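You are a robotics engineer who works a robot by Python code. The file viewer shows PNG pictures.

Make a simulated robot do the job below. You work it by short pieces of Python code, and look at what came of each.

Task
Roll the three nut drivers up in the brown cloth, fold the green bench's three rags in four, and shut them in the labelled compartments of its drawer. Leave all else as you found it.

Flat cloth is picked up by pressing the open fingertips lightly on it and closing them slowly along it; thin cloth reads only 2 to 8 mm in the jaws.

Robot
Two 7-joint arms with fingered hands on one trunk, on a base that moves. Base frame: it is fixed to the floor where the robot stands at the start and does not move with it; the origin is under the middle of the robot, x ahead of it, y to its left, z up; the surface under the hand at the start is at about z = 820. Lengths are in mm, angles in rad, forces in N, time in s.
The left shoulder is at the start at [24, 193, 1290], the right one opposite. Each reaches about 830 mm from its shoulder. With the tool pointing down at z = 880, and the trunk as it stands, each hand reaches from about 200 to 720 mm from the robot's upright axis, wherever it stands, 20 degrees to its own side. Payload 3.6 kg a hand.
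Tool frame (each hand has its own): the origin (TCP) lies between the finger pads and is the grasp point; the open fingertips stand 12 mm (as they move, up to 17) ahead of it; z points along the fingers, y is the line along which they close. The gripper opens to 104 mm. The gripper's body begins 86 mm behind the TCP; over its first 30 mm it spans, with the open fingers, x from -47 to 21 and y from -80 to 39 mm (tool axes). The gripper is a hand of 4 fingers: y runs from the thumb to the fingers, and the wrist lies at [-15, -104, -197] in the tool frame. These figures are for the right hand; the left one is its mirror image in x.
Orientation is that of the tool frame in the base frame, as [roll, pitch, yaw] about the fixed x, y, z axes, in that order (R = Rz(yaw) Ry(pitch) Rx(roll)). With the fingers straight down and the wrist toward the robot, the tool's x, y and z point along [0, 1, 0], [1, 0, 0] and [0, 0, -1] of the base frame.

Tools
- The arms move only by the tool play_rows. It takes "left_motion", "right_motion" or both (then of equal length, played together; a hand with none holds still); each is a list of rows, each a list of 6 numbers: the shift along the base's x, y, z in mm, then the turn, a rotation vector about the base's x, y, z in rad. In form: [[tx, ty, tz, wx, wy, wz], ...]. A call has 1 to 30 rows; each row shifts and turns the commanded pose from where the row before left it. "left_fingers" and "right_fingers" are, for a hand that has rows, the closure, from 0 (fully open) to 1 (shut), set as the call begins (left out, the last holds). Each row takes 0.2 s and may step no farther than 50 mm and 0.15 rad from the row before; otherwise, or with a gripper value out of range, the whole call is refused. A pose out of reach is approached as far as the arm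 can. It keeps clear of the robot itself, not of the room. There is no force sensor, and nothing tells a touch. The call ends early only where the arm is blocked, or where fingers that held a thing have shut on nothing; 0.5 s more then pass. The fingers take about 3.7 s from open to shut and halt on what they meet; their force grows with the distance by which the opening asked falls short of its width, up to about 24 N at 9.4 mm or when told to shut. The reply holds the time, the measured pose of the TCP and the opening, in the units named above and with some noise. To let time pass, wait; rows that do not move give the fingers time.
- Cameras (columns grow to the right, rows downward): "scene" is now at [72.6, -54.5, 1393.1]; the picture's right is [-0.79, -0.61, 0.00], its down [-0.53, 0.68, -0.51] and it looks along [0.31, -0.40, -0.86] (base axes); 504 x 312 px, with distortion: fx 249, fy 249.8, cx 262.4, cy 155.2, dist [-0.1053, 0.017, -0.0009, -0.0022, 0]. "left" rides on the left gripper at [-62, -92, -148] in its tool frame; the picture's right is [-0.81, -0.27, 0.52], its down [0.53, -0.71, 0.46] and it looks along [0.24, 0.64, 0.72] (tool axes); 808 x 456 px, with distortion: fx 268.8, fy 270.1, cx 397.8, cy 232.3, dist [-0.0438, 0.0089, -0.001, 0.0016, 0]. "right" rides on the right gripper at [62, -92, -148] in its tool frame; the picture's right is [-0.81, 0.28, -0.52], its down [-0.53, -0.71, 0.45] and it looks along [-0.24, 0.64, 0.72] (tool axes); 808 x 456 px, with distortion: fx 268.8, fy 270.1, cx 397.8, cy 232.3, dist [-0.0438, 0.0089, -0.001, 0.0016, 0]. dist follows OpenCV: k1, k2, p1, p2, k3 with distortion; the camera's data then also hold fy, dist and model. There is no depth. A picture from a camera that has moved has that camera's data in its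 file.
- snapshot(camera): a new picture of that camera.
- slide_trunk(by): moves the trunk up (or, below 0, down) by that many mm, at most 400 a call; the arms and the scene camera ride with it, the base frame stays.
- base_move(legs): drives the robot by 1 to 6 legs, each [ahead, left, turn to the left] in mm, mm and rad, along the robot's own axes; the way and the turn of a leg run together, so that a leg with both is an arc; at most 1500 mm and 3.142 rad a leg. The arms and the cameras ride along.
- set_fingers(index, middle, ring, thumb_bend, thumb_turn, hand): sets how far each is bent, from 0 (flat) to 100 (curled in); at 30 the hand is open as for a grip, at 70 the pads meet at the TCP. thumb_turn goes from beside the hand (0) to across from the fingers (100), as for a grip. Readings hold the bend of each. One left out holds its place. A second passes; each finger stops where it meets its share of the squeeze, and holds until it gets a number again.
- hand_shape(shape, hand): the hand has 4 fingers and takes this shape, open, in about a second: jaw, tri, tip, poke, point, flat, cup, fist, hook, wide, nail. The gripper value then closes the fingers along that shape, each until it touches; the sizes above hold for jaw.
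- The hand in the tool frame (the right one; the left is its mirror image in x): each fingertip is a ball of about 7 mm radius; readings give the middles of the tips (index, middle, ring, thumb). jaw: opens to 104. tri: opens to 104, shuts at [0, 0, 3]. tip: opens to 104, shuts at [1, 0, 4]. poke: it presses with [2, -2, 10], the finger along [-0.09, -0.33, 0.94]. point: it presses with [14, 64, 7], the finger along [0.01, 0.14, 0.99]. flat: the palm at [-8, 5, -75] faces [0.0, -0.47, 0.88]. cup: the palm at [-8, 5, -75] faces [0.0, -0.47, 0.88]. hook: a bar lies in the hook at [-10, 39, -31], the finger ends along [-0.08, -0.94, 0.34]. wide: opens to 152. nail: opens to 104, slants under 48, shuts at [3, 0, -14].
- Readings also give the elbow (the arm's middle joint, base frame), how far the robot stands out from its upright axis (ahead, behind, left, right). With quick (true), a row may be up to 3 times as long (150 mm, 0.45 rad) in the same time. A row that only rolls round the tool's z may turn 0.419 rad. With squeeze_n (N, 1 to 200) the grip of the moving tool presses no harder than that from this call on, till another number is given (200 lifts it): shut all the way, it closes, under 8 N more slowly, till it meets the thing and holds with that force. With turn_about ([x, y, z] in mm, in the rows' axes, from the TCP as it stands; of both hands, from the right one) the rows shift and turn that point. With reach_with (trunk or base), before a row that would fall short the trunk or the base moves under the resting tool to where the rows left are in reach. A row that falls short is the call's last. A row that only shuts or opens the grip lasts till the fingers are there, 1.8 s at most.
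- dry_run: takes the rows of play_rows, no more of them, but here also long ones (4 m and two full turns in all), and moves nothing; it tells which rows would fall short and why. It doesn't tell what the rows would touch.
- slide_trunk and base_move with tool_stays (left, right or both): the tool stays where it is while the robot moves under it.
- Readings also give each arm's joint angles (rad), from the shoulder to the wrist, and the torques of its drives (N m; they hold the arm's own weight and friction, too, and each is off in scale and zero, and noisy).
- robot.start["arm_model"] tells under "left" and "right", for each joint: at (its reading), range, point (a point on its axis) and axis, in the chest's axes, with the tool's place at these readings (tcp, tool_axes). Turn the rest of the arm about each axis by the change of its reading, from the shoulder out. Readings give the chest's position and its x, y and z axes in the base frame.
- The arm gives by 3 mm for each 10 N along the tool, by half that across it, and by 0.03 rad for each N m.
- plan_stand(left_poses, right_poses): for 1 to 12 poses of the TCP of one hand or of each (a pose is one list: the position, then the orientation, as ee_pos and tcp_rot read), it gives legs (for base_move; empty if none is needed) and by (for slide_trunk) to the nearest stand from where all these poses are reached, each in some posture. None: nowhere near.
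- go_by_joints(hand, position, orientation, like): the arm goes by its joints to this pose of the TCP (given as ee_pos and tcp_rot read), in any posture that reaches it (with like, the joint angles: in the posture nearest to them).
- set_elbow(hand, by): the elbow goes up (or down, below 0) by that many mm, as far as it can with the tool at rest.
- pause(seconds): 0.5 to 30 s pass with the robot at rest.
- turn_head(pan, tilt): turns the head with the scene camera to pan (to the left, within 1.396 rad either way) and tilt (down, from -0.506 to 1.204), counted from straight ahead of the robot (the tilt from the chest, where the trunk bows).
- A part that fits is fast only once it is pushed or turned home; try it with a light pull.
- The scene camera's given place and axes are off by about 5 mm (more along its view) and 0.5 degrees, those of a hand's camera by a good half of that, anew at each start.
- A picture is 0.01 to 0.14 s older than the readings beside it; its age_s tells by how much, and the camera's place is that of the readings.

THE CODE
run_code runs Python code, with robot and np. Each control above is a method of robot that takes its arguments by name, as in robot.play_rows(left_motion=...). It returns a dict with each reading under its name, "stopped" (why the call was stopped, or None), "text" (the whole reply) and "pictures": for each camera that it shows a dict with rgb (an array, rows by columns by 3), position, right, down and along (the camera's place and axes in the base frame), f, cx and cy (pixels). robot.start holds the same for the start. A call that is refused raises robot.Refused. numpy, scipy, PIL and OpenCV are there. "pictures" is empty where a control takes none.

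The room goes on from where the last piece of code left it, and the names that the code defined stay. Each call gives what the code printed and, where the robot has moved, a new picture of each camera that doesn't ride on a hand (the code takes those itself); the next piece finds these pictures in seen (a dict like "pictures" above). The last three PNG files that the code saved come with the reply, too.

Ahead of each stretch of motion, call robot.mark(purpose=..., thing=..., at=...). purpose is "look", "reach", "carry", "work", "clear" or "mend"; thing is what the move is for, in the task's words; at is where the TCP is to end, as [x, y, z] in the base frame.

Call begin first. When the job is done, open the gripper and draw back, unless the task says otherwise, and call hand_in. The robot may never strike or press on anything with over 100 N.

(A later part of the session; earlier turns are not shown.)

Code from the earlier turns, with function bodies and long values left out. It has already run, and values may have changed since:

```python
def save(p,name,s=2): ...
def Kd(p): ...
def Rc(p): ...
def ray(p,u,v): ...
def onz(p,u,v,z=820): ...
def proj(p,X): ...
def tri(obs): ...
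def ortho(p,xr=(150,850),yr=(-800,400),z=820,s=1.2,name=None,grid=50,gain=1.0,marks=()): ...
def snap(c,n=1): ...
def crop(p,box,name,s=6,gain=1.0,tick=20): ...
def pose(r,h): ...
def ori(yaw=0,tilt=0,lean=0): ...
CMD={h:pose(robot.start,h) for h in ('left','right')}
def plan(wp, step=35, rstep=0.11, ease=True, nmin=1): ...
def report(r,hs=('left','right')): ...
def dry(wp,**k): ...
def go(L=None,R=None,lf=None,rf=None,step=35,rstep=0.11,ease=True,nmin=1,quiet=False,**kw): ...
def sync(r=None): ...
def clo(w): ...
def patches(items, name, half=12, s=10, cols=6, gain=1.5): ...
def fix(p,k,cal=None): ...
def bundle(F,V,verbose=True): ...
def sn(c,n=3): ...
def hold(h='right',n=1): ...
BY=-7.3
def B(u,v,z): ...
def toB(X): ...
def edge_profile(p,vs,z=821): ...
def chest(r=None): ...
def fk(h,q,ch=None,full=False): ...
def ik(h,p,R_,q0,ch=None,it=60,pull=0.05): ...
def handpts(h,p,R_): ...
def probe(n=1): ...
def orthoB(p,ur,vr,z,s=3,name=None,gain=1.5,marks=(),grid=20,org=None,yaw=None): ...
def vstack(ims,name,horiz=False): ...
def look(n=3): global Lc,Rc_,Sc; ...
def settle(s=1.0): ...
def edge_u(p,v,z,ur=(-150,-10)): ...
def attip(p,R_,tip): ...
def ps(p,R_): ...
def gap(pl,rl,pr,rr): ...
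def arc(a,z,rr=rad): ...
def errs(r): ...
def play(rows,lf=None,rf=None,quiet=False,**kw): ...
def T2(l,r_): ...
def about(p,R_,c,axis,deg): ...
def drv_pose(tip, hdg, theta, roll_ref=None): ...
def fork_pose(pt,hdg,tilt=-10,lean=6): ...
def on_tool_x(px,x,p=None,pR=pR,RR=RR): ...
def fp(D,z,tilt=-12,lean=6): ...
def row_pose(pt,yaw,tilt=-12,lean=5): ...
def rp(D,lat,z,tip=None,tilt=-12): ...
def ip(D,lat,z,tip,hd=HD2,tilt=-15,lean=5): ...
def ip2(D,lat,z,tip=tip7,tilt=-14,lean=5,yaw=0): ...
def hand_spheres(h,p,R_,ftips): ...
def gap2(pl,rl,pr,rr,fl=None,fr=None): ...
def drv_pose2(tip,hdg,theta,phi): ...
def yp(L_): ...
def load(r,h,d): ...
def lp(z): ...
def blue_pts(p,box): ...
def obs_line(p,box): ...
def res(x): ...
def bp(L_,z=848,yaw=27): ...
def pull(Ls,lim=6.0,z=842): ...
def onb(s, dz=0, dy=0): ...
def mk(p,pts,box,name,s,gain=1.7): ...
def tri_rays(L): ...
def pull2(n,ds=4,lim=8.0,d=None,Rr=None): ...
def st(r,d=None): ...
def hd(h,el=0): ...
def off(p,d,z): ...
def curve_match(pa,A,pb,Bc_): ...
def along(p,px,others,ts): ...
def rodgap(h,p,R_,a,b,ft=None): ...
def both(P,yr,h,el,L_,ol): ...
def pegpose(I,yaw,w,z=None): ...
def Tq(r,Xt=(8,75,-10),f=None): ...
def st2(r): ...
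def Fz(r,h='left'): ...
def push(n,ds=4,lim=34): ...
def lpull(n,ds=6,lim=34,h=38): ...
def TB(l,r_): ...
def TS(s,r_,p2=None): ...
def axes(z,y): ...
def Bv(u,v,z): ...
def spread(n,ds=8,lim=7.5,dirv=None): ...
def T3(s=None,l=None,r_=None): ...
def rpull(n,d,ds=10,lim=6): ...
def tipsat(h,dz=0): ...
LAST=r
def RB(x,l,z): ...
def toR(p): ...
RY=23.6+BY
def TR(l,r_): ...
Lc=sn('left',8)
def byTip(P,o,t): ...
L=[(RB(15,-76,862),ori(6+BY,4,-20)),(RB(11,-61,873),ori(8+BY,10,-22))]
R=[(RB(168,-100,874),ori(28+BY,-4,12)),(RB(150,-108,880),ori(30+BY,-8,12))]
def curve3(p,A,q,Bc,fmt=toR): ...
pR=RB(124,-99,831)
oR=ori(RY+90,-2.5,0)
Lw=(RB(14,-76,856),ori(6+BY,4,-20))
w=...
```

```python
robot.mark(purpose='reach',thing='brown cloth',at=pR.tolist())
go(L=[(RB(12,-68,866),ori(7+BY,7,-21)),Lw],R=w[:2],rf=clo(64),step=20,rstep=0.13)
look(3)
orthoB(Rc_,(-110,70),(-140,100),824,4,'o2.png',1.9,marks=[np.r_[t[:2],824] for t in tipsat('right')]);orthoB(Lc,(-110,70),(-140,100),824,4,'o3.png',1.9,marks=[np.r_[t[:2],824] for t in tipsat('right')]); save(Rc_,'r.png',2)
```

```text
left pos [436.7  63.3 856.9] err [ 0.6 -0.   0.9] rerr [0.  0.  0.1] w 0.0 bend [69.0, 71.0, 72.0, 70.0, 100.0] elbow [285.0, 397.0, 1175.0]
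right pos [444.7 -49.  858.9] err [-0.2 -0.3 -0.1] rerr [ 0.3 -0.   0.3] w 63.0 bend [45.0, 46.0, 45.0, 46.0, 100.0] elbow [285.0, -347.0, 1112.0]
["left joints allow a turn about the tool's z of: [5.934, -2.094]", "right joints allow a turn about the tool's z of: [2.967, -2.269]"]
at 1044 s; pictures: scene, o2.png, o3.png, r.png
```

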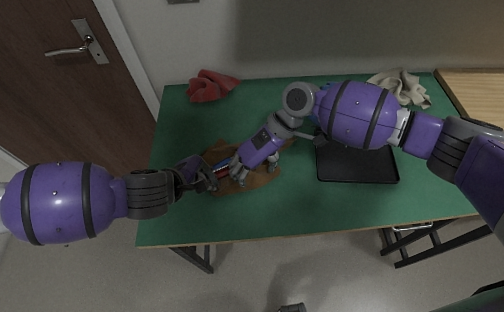

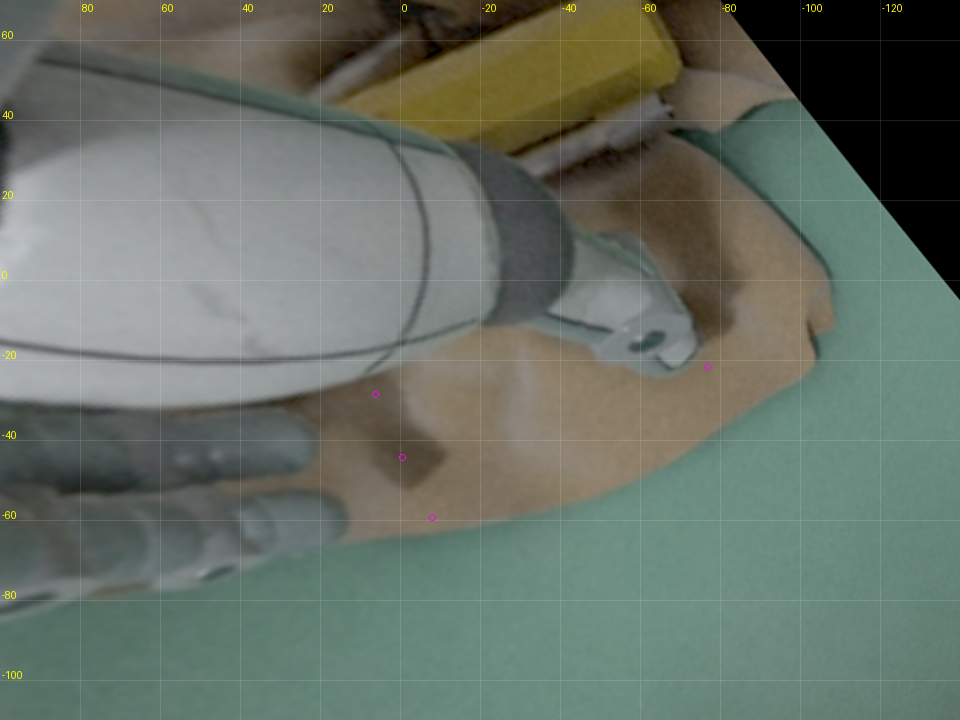

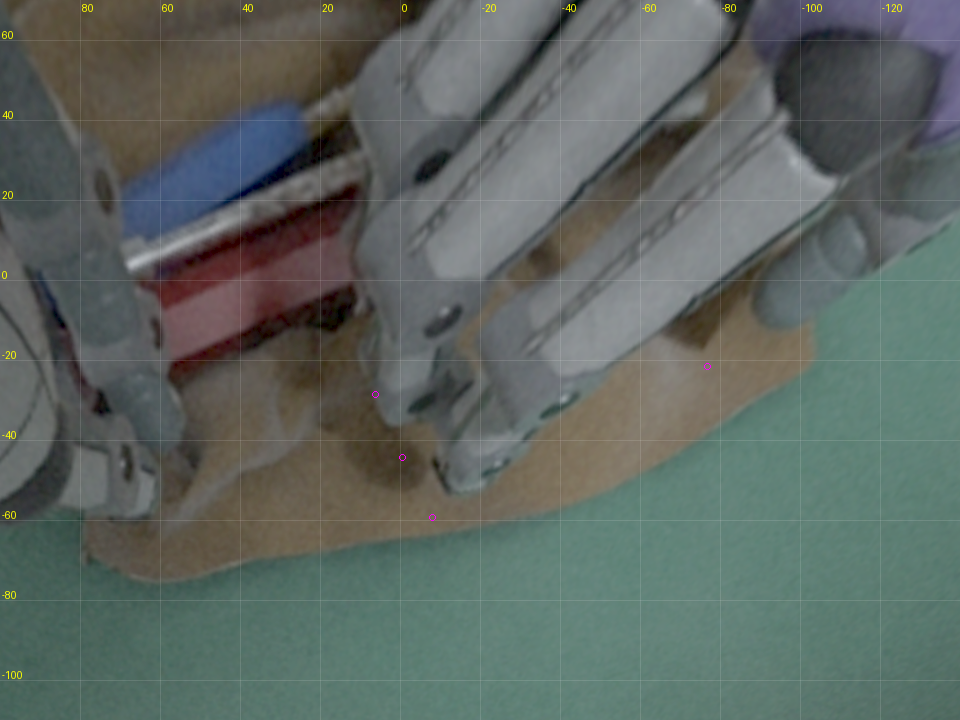

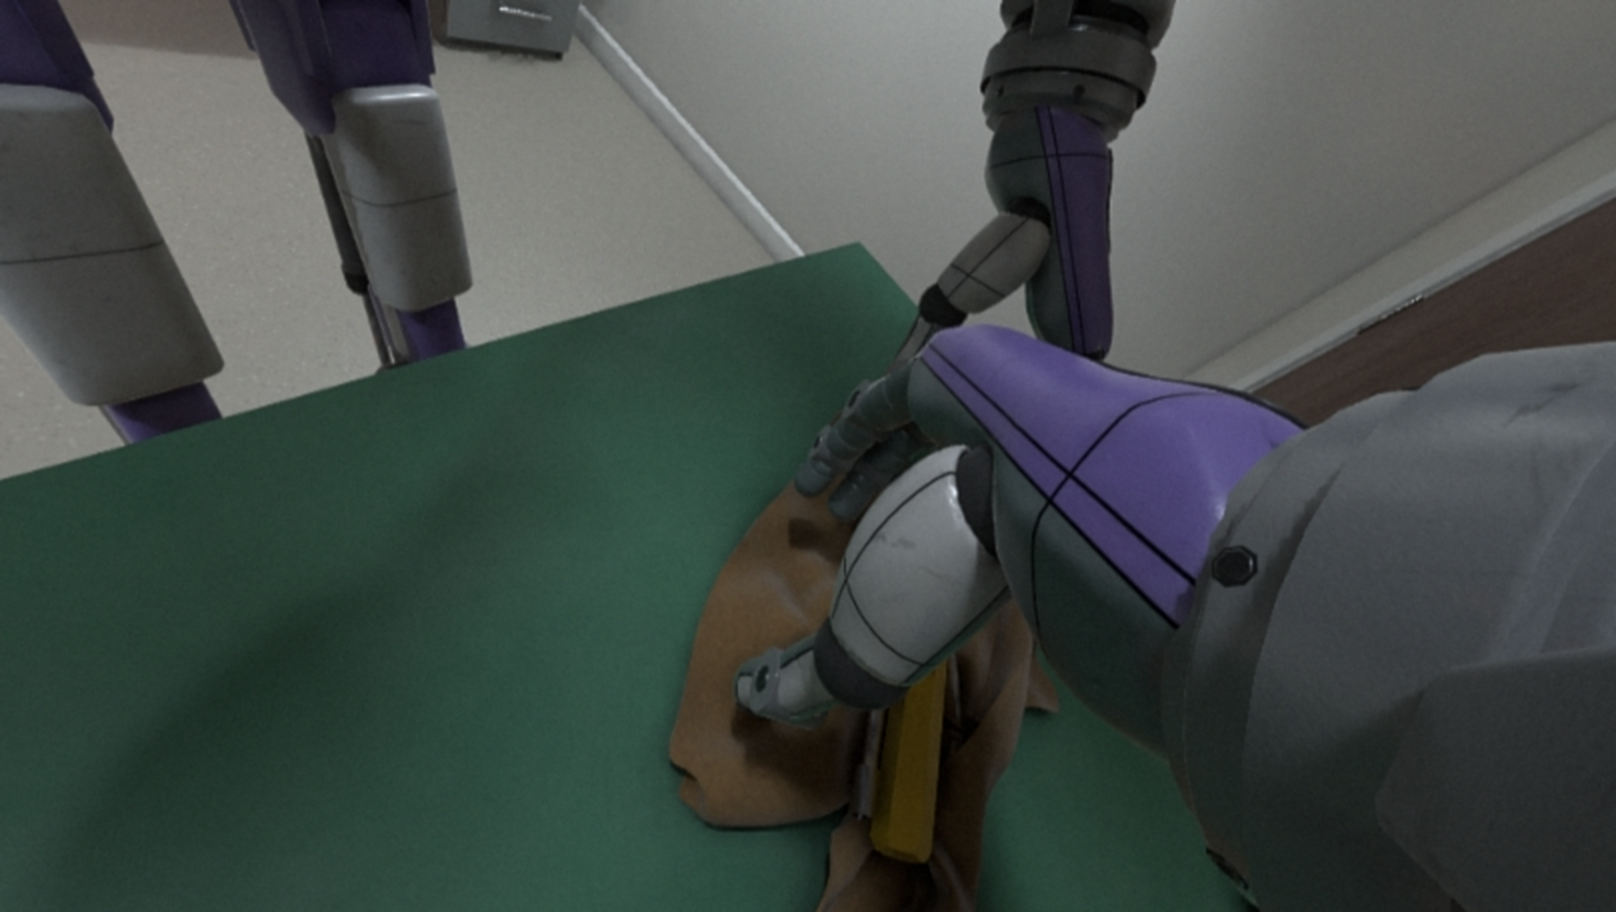

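```python
pR=RB(122,-97.5,831.3); oR=ori(RY+90,-1.5,0)
go(R=[(pR+[0,0,9],oR),(pR,oR)],step=[12,4])
robot.mark(purpose='work',thing='brown cloth',at=pR.tolist())
play(hold('right',4),rf=clo(30),squeeze_n=7)
look(1); crop(Rc_,(260,160,520,400),'r0.png',4,2)
play(hold('right',5),rf=1.0,squeeze_n=18)
go(R=[(pR+[0,0,14],oR)],step=7)
look(2); print(LAST['right_fingertips'])
crop(Rc_,(260,160,520,400),'r.png',4,2); crop(Lc,(380,120,640,360),'l.png',4,2)
```

```text
right pos [445.9 -46.3 833.5] err [0.1 0.1 2.2] rerr [ 0.1 -0.2  0.1] w 63.3 bend [45.0, 46.0, 45.0, 46.0, 100.0] elbow [284.0, -335.0, 1103.0]
["right joints allow a turn about the tool's z of: [2.618, -2.269]"]
right pos [447.6 -49.5 833.3] err [ 1.8 -3.1  2. ] rerr [-0.6 -0.3 -0.1] w 35.3 bend [61.0, 60.0, 61.0, 55.0, 100.0] elbow [285.0, -336.0, 1104.0]
["right joints allow a turn about the tool's z of: [2.618, -2.269]"]
right pos [445.8 -46.3 832. ] err [0.  0.1 0.7] rerr [0.3 0.1 0. ] w 7.6 bend [70.0, 70.0, 71.0, 67.0, 100.0] elbow [284.0, -335.0, 1102.0]
["right joints allow a turn about the tool's z of: [2.618, -2.269]"]
right pos [445.5 -46.7 844.6] err [-0.3 -0.3 -0.7] rerr [0.2 0.1 0. ] w 1.1 bend [69.0, 70.0, 71.0, 68.0, 100.0] elbow [285.0, -340.0, 1106.0]
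["right joints allow a turn about the tool's z of: [2.618, -2.269]"]
[[6.0, 6.2, 4.4], [-11.3, 4.6, 3.8], [-29.0, 1.7, 0.1], [1.2, -6.9, 0.7]]
at 1050 s; pictures: scene, r0.png, r.png, l.png
```

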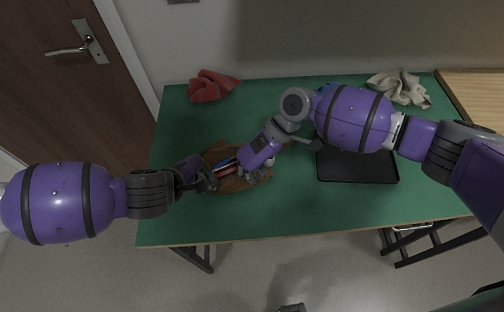

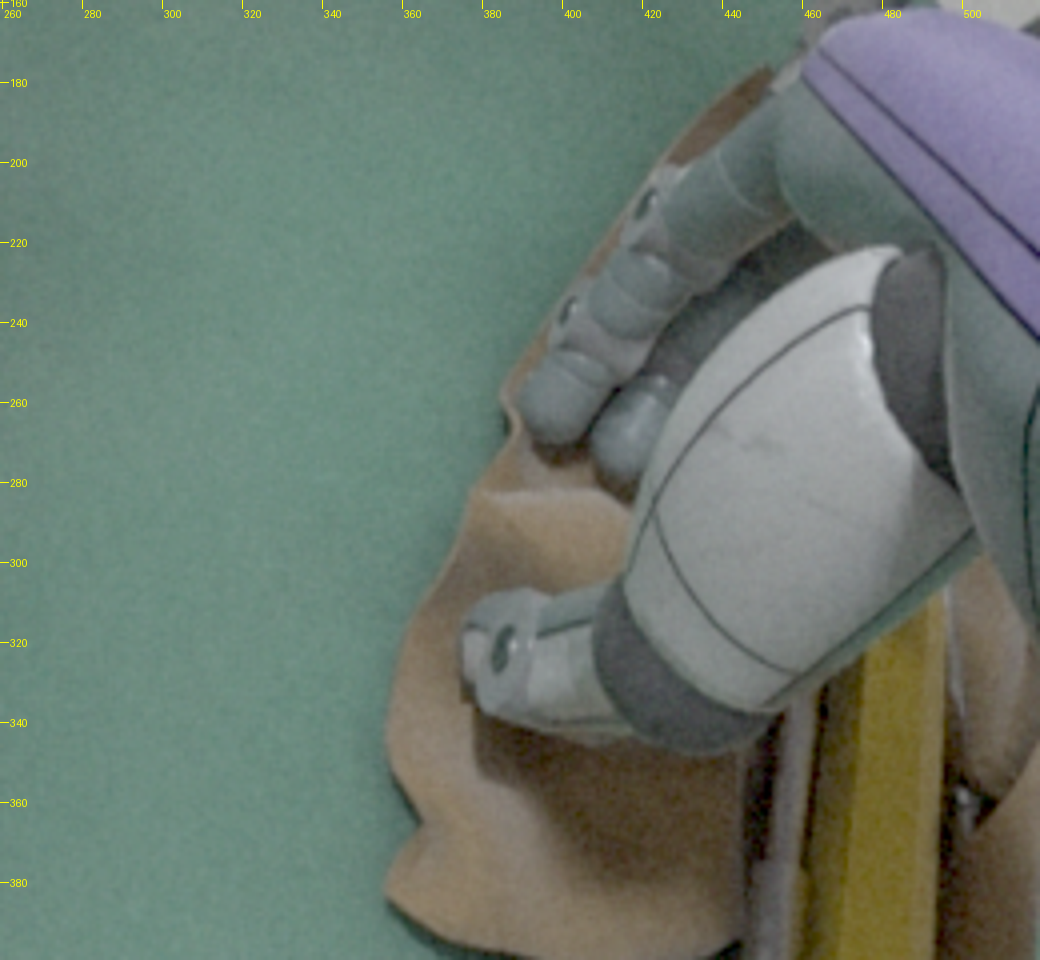

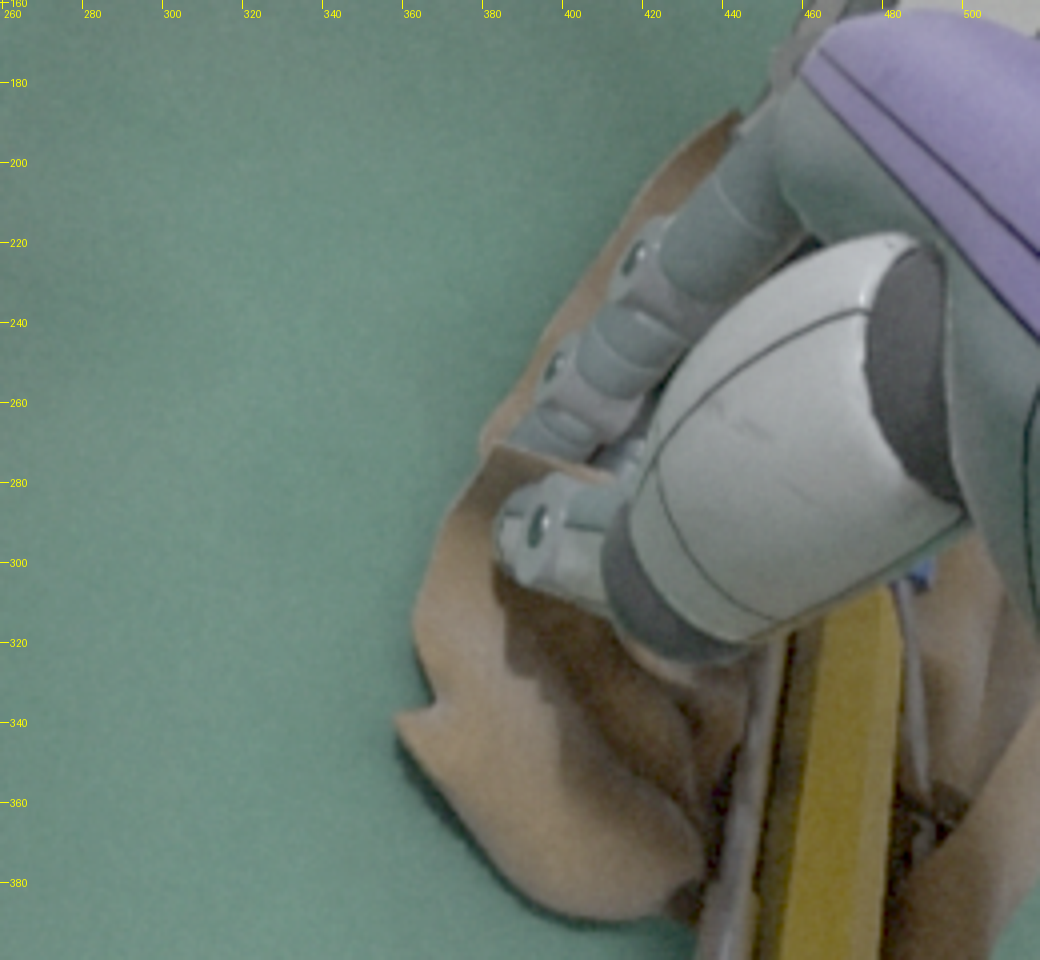

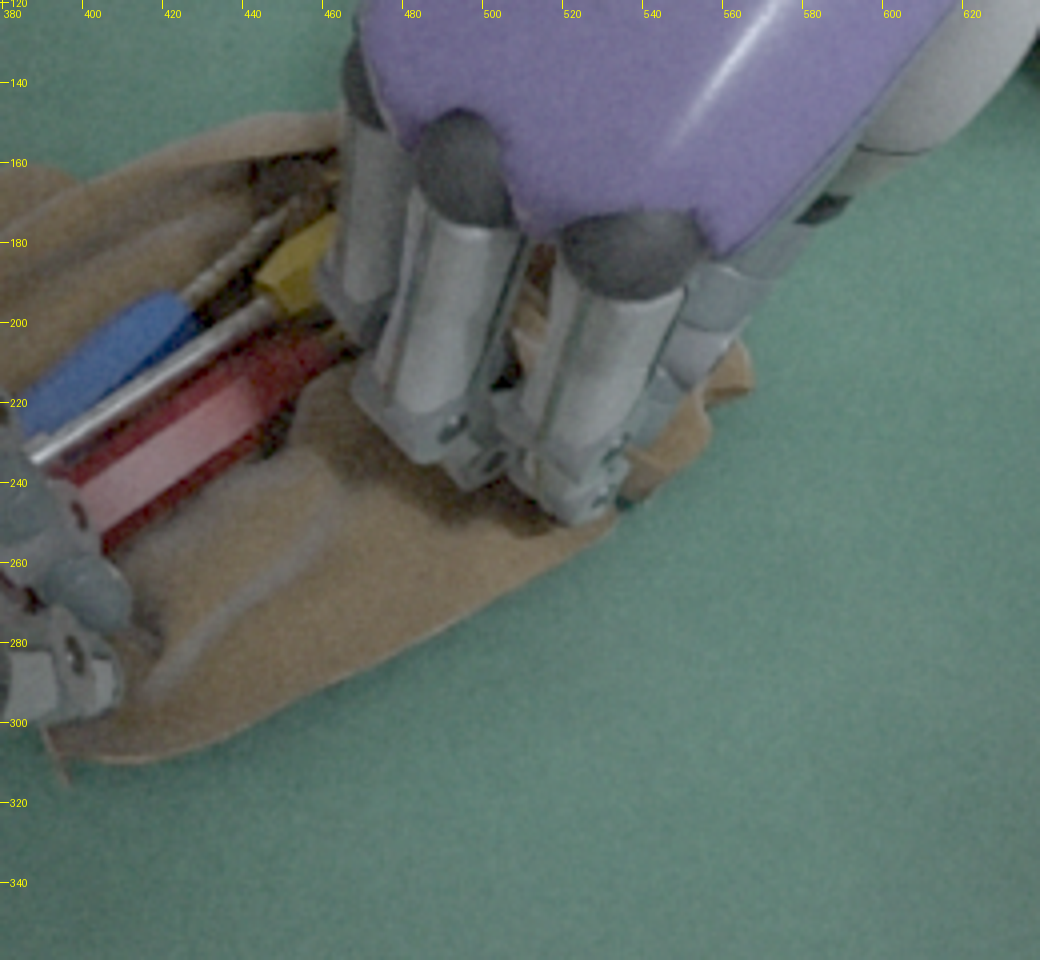

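```python
robot.mark(purpose='work',thing='brown cloth',at=RB(126,-14,874).tolist())
L=[(RB(13,-70,866),ori(8+BY,6,-20)),(RB(11,-58,874),ori(12+BY,12,-20)),(RB(9,-50,874),ori(14+BY,16,-20))]
R=[(RB(123,-84,872),ori(RY+90,-3,4)),(RB(125,-56,888),ori(RY+90,-5,10)),(RB(126,-30,885),ori(RY+90,-6,14))]
print([gap2(*a,*b) for a,b in zip(L,R)])
go(L=L,R=R,step=9)
look(3); print(LAST['right_fingertips'])
crop(Rc_,(260,160,560,440),'r.png',4,2); crop(Lc,(340,120,640,400),'l.png',4,2); orthoB(Sc,(-120,160),(-180,180),845,3,'o1.png',1.5)
```

```text
[(np.float64(65.4), 1, 12), (np.float64(73.6), 2, 12), (np.float64(80.5), 2, 12)]
left pos [460.6  75.  874.5] err [ 1.  -0.4  0.5] rerr [ 0.  -0.   0.1] w 0.0 bend [69.0, 71.0, 72.0, 70.0, 100.0] elbow [303.0, 392.0, 1202.0]
right pos [511.8 -31.3 884.4] err [ 0.1 -0.1 -0.6] rerr [-0.1 -0.   0.1] w 0.0 bend [68.0, 70.0, 72.0, 69.0, 100.0] elbow [349.0, -239.0, 1140.0]
["left joints allow a turn about the tool's z of: [6.283, -2.094]", "right joints allow a turn about the tool's z of: [3.665, -0.175]"]
[[9.0, 5.8, 4.1], [-11.2, 6.0, 4.9], [-27.0, -1.0, 0.6], [2.1, -6.5, 2.7]]
at 1054 s; pictures: scene, r.png, l.png, o1.png
```

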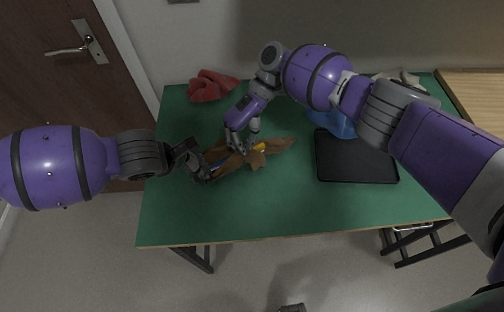

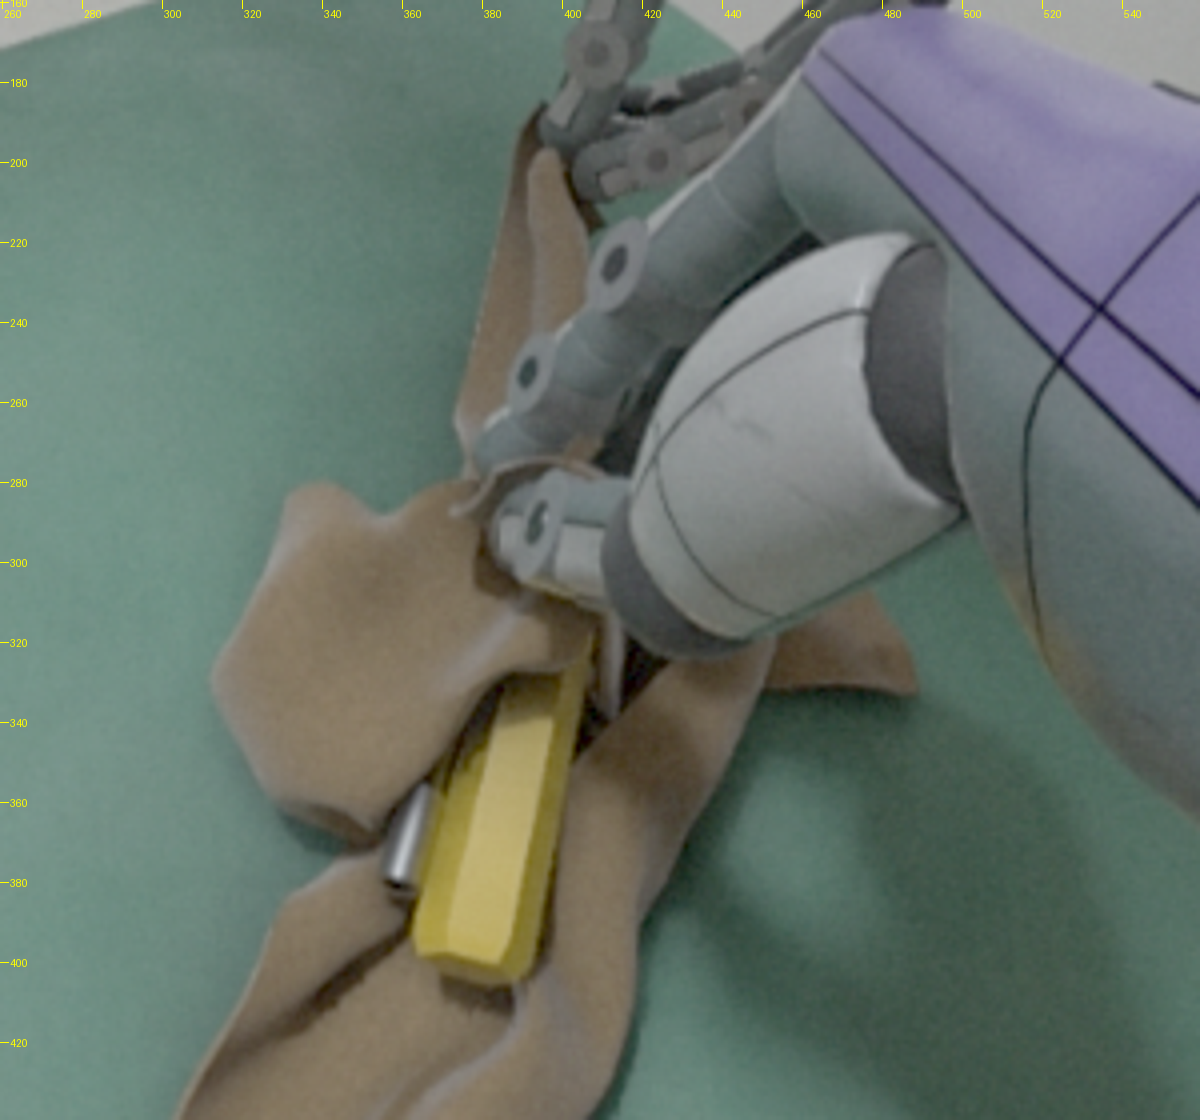

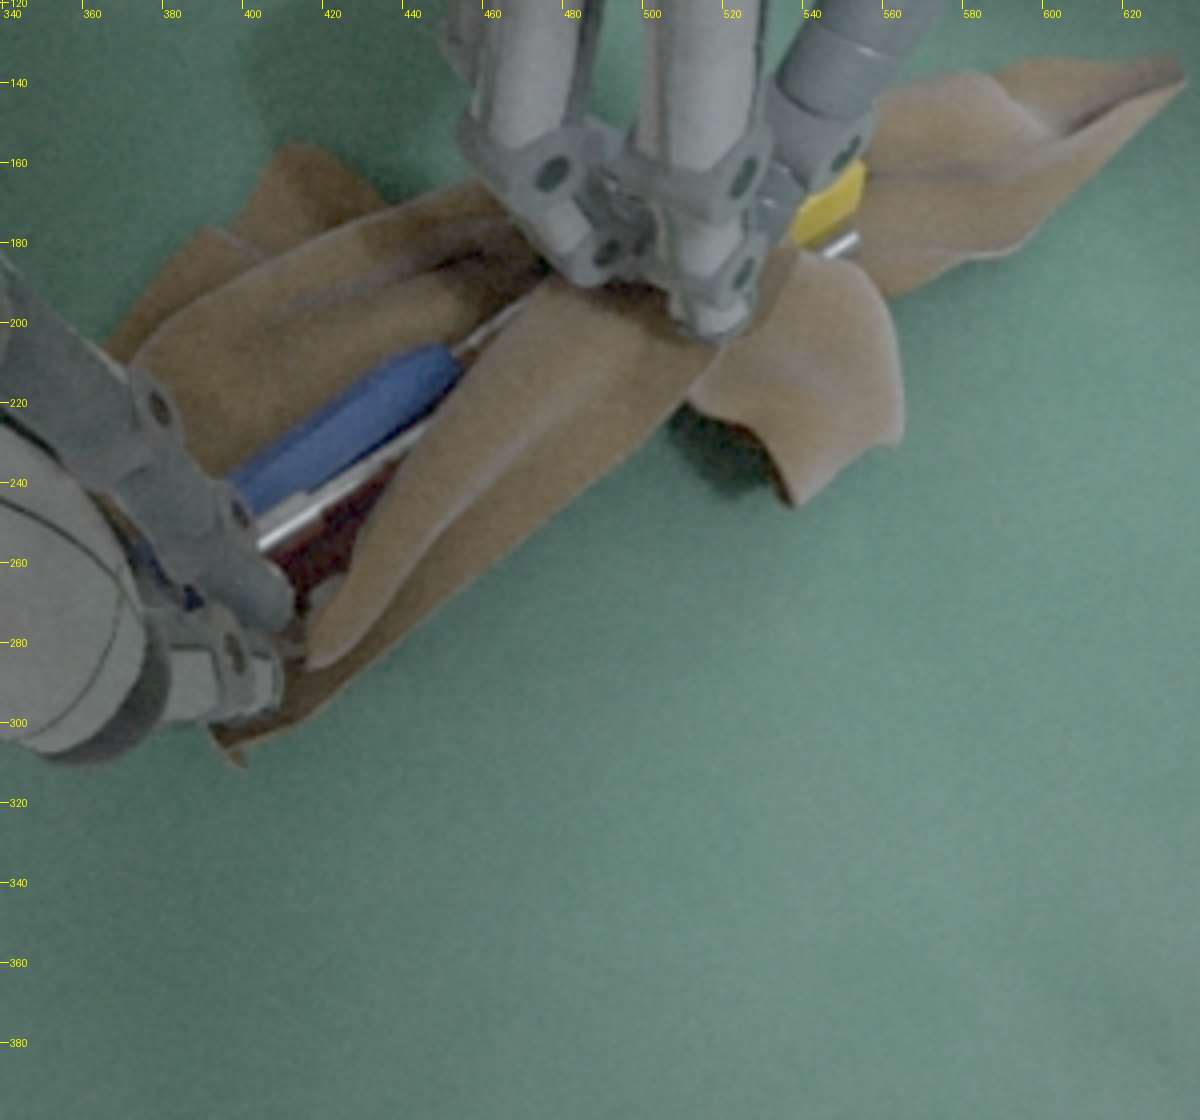

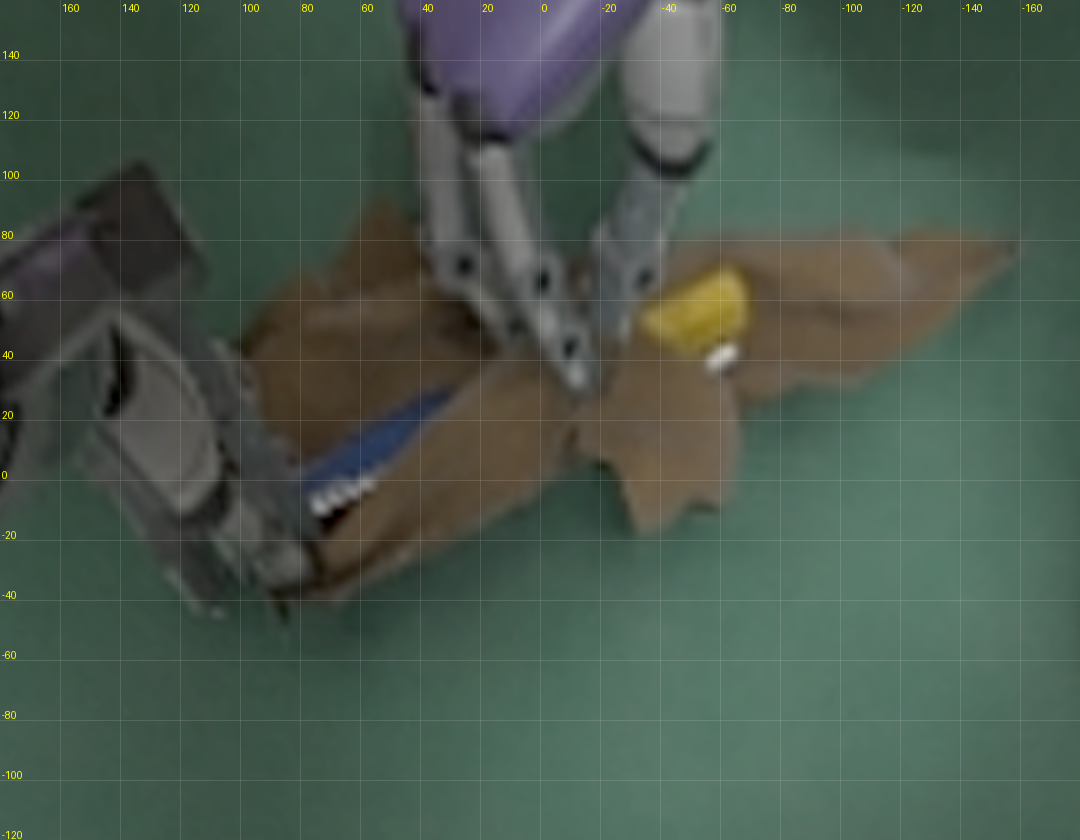

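```python
L=[(RB(8,-40,873),ori(16+BY,19,-20)),(RB(7,-30,870),ori(18+BY,22,-20))]
R=[(RB(128,-12,882),ori(RY+88,-6,16)),(RB(130,4,877),ori(RY+86,-6,18))]
dry({'left':L,'right':R})
go(L=L,R=R,step=7)
look(3); print(LAST['right_fingertips'])
crop(Rc_,(260,160,560,440),'r.png',4,2); crop(Lc,(340,120,640,400),'l.png',4,2); orthoB(Sc,(-120,160),(-180,180),845,3,'o1.png',1.5)
```

```text
dry 2 right hand would fall short: row 2 (row 2: the arm is stretched; short by 15.0 mm and 0.035 rad; the last pose is in reach with the trunk moved by -100.0 mm; with reach_with the robot looks for a place from which the rows are in reach)
left fingertips at the last pose, as now bent (base frame): [[487.0, 77.0, 867.0], [476.0, 92.0, 862.0], [470.0, 107.0, 862.0], [474.0, 81.0, 870.0]]
right fingertips at the last pose, as now bent (base frame): [[534.0, -23.0, 877.0], [552.0, -18.0, 870.0], [571.0, -21.0, 869.0], [546.0, -33.0, 875.0]]
left pos [473.   80.1 873.1] err [-5.3 -2.9  3.1] rerr [ 0.2 -2.  -1.2] w 0.0 bend [68.0, 70.0, 72.0, 70.0, 100.0] elbow [310.0, 387.0, 1210.0]
right pos [531.  -27.3 881.3] err [-14.4  -1.8   4.3] rerr [ 0.7 -1.7  1.4] w 0.0 bend [69.0, 70.0, 72.0, 69.0, 100.0] elbow [365.0, -153.0, 1171.0]
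['right hand out of reach, approached as far as the arm can: row 4 (row 4: the arm is stretched; short by 5.0 mm and 0.017 rad)', "left joints allow a turn about the tool's z of: [2.618, -2.618]", "right joints allow a turn about the tool's z of: [0.0, 0.0]"]
[[9.8, 5.0, 4.7], [-9.9, 6.0, 4.7], [-27.0, -1.0, 0.6], [0.3, -5.8, 2.5]]
at 1055 s; pictures: scene, r.png, l.png, o1.png
```

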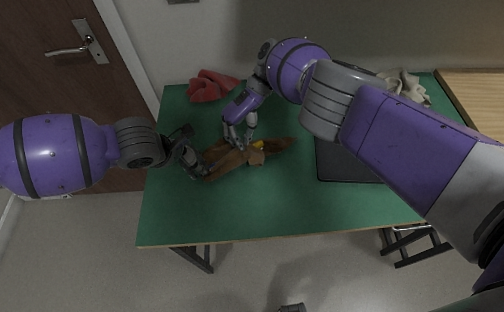

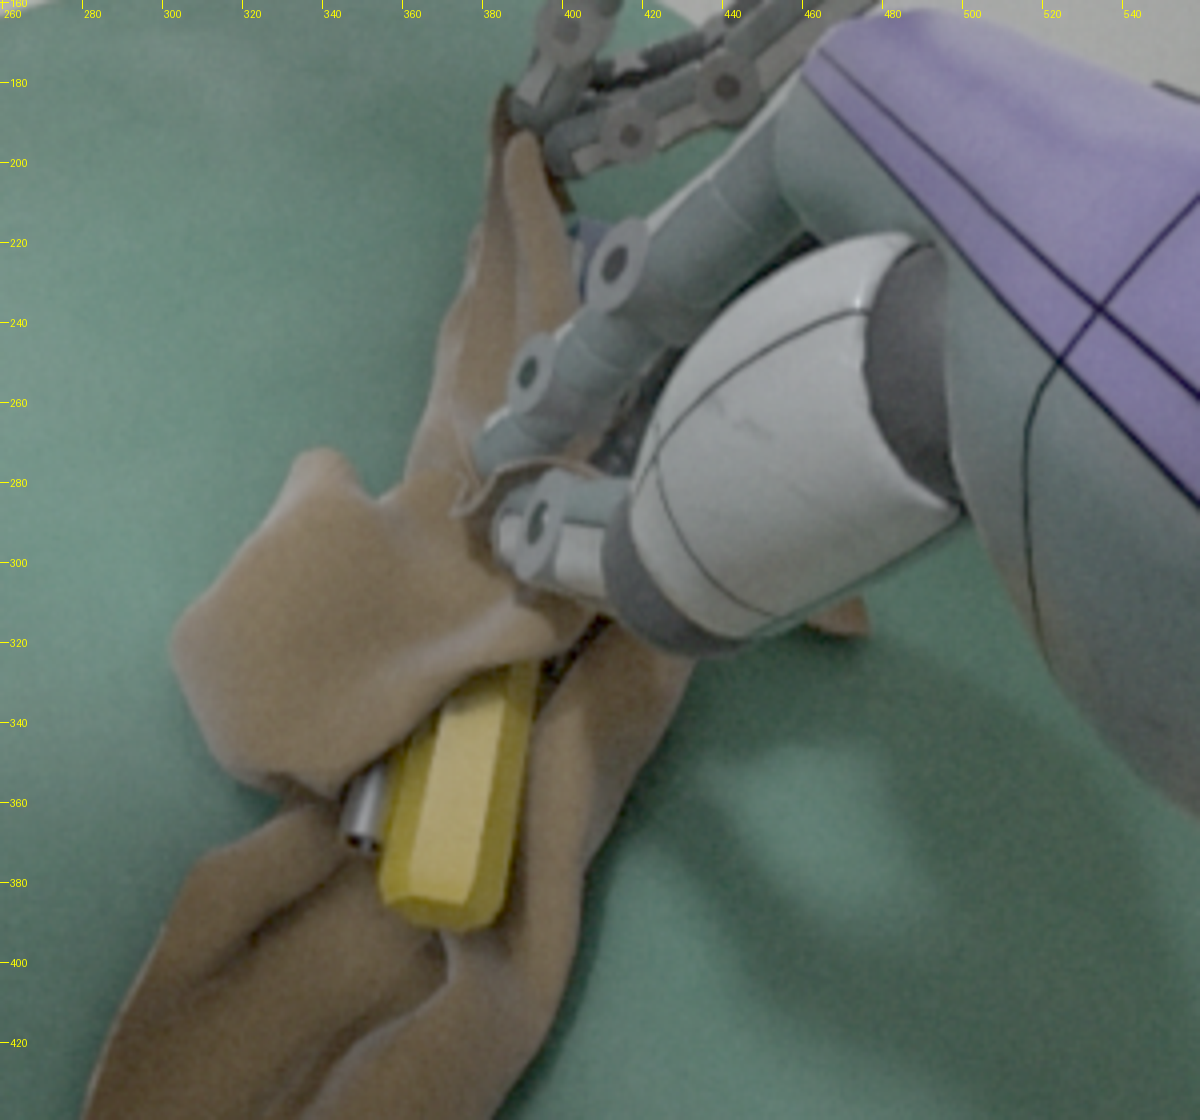

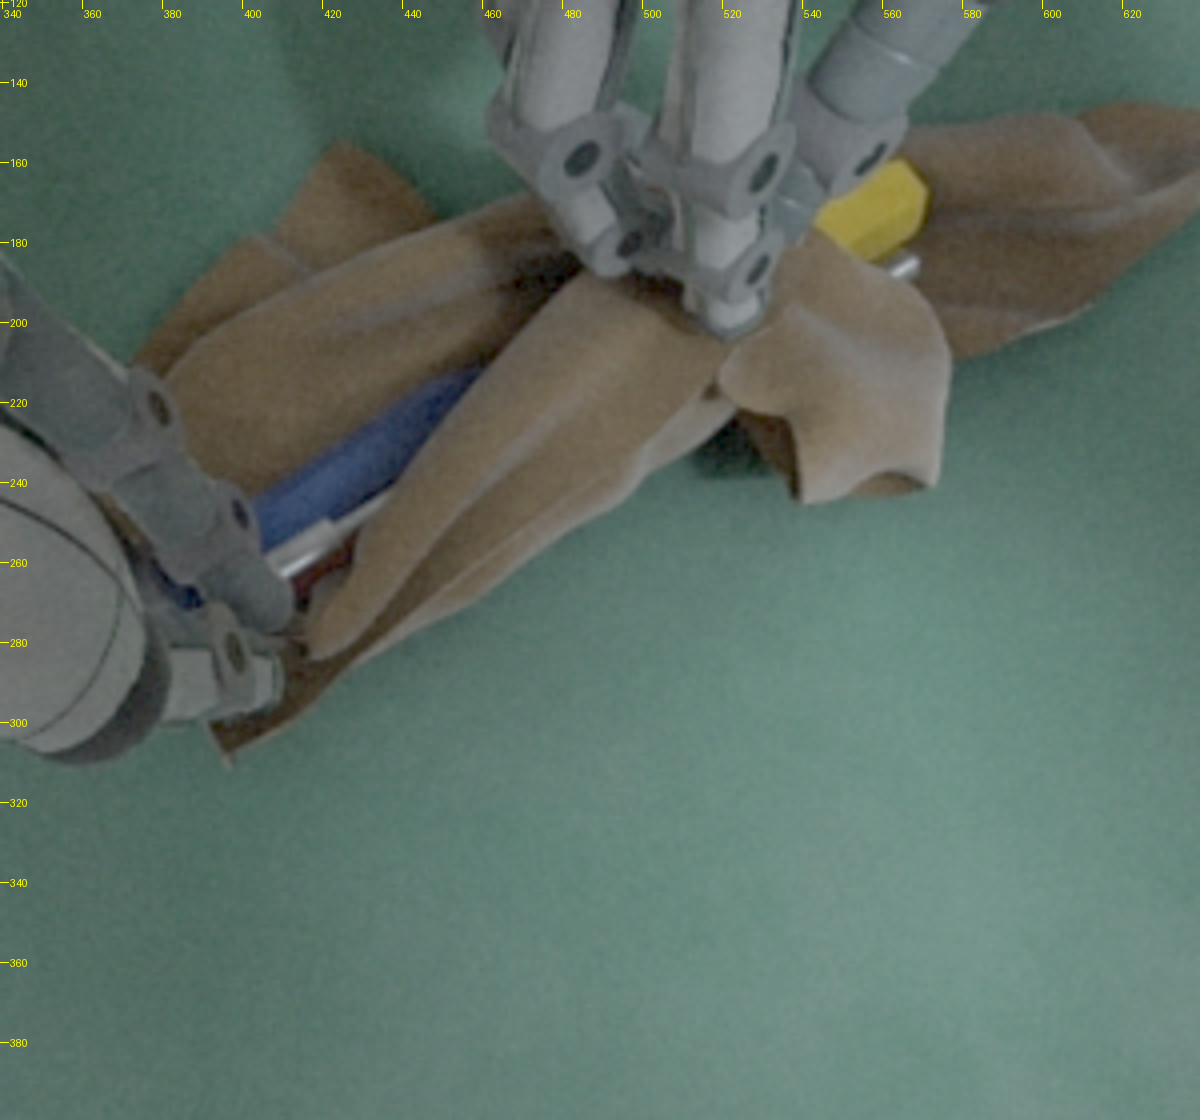

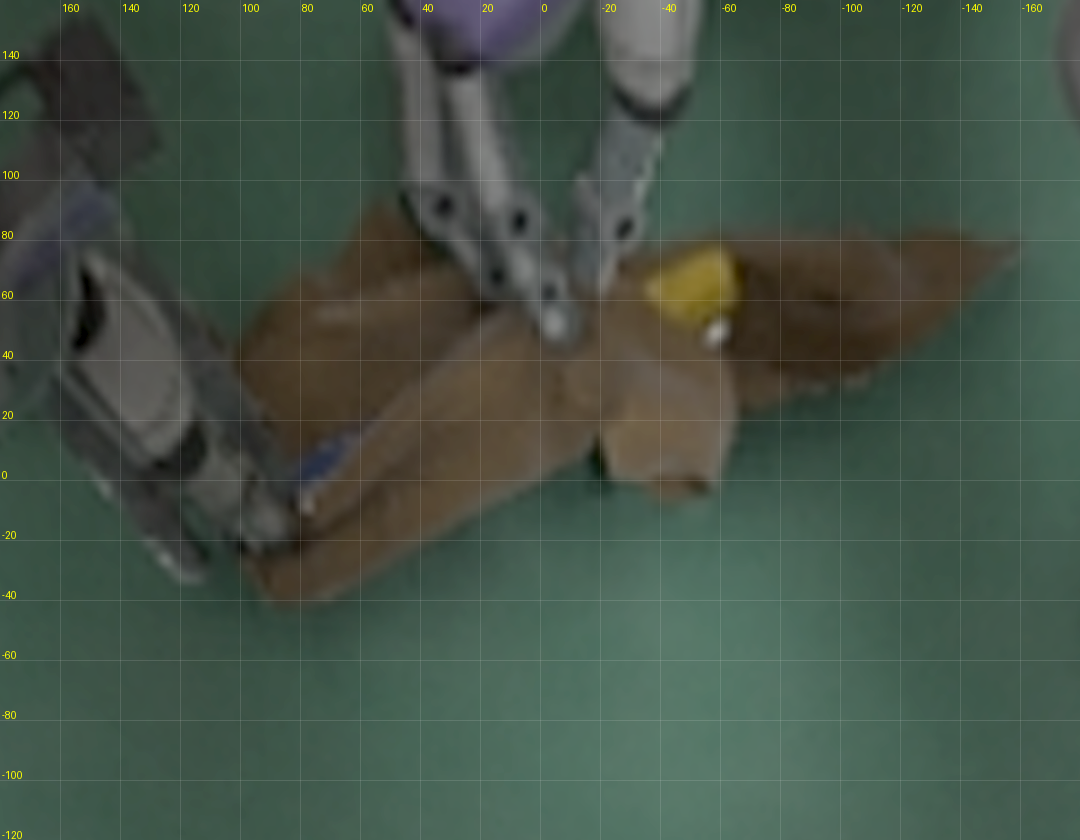

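```python
r=robot.slide_trunk(by=-70,tool_stays='both'); LAST=r; print(r['stopped'],r['left_ee_pos'],r['right_ee_pos'],r['left_elbow'],r['right_elbow'],r['chest position'],r['trunk travel left (down, up)'])
sync()
print(toR(CMD['left'][0]),toR(CMD['right'][0]))
go(L=[(RB(6,-28,864),ori(18+BY,24,-20))],R=[(RB(130,-2,875),ori(RY+86,-6,20))],step=6)
robot.mark(purpose='clear',thing='brown cloth',at=RB(-10,-45,900).tolist())
play(hold('left',2),lf=clo(26),quiet=True)
go(L=[(RB(0,-28,884),ori(18+BY,20,-20)),(RB(-12,-42,900),ori(8+BY,6,-16))],step=12)
look(3)
crop(Rc_,(260,160,560,440),'r.png',4,2); crop(Lc,(340,120,640,400),'l.png',4,2); orthoB(Sc,(-120,160),(-180,180),845,3,'o1.png',1.5)
```

```text
None [473.6, 80.4, 872.8] [531.9, -27.9, 881.0] [311.0, 388.0, 1208.0] [367.0, -138.0, 1175.0] [60.3, -0.0, 1292.8] [-509.0, 27.0]
[  8.15615252 -35.21139158 872.8       ] [128.46593477  -9.65094763 881.        ]
left pos [478.   82.9 867.7] err [-1.9 -1.6  3.7] rerr [ 0.3 -1.4 -0.3] w 0.0 bend [68.0, 70.0, 72.0, 70.0, 100.0] elbow [315.0, 384.0, 1208.0]
right pos [532.3 -27.1 880.7] err [-7.4  0.1  5.7] rerr [ 0.7 -2.9  1. ] w 0.0 bend [69.0, 70.0, 72.0, 69.0, 100.0] elbow [367.0, -154.0, 1168.0]
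['right hand out of reach, approached as far as the arm can: row 2 (row 2: the arm is stretched; short by 4.0 mm and 0.017 rad)', "left joints allow a turn about the tool's z of: [0.524, -2.269]", "right joints allow a turn about the tool's z of: [0.0, 0.0]"]
left pos [458.5  96.9 903.2] err [-2.9 -0.9  3.2] rerr [ 0.1 -1.3 -0.5] w 26.3 bend [60.0, 60.0, 60.0, 60.0, 100.0] elbow [286.0, 417.0, 1213.0]
["left joints allow a turn about the tool's z of: [6.283, -1.92]"]
at 1061 s; pictures: scene, r.png, l.png, o1.png
```

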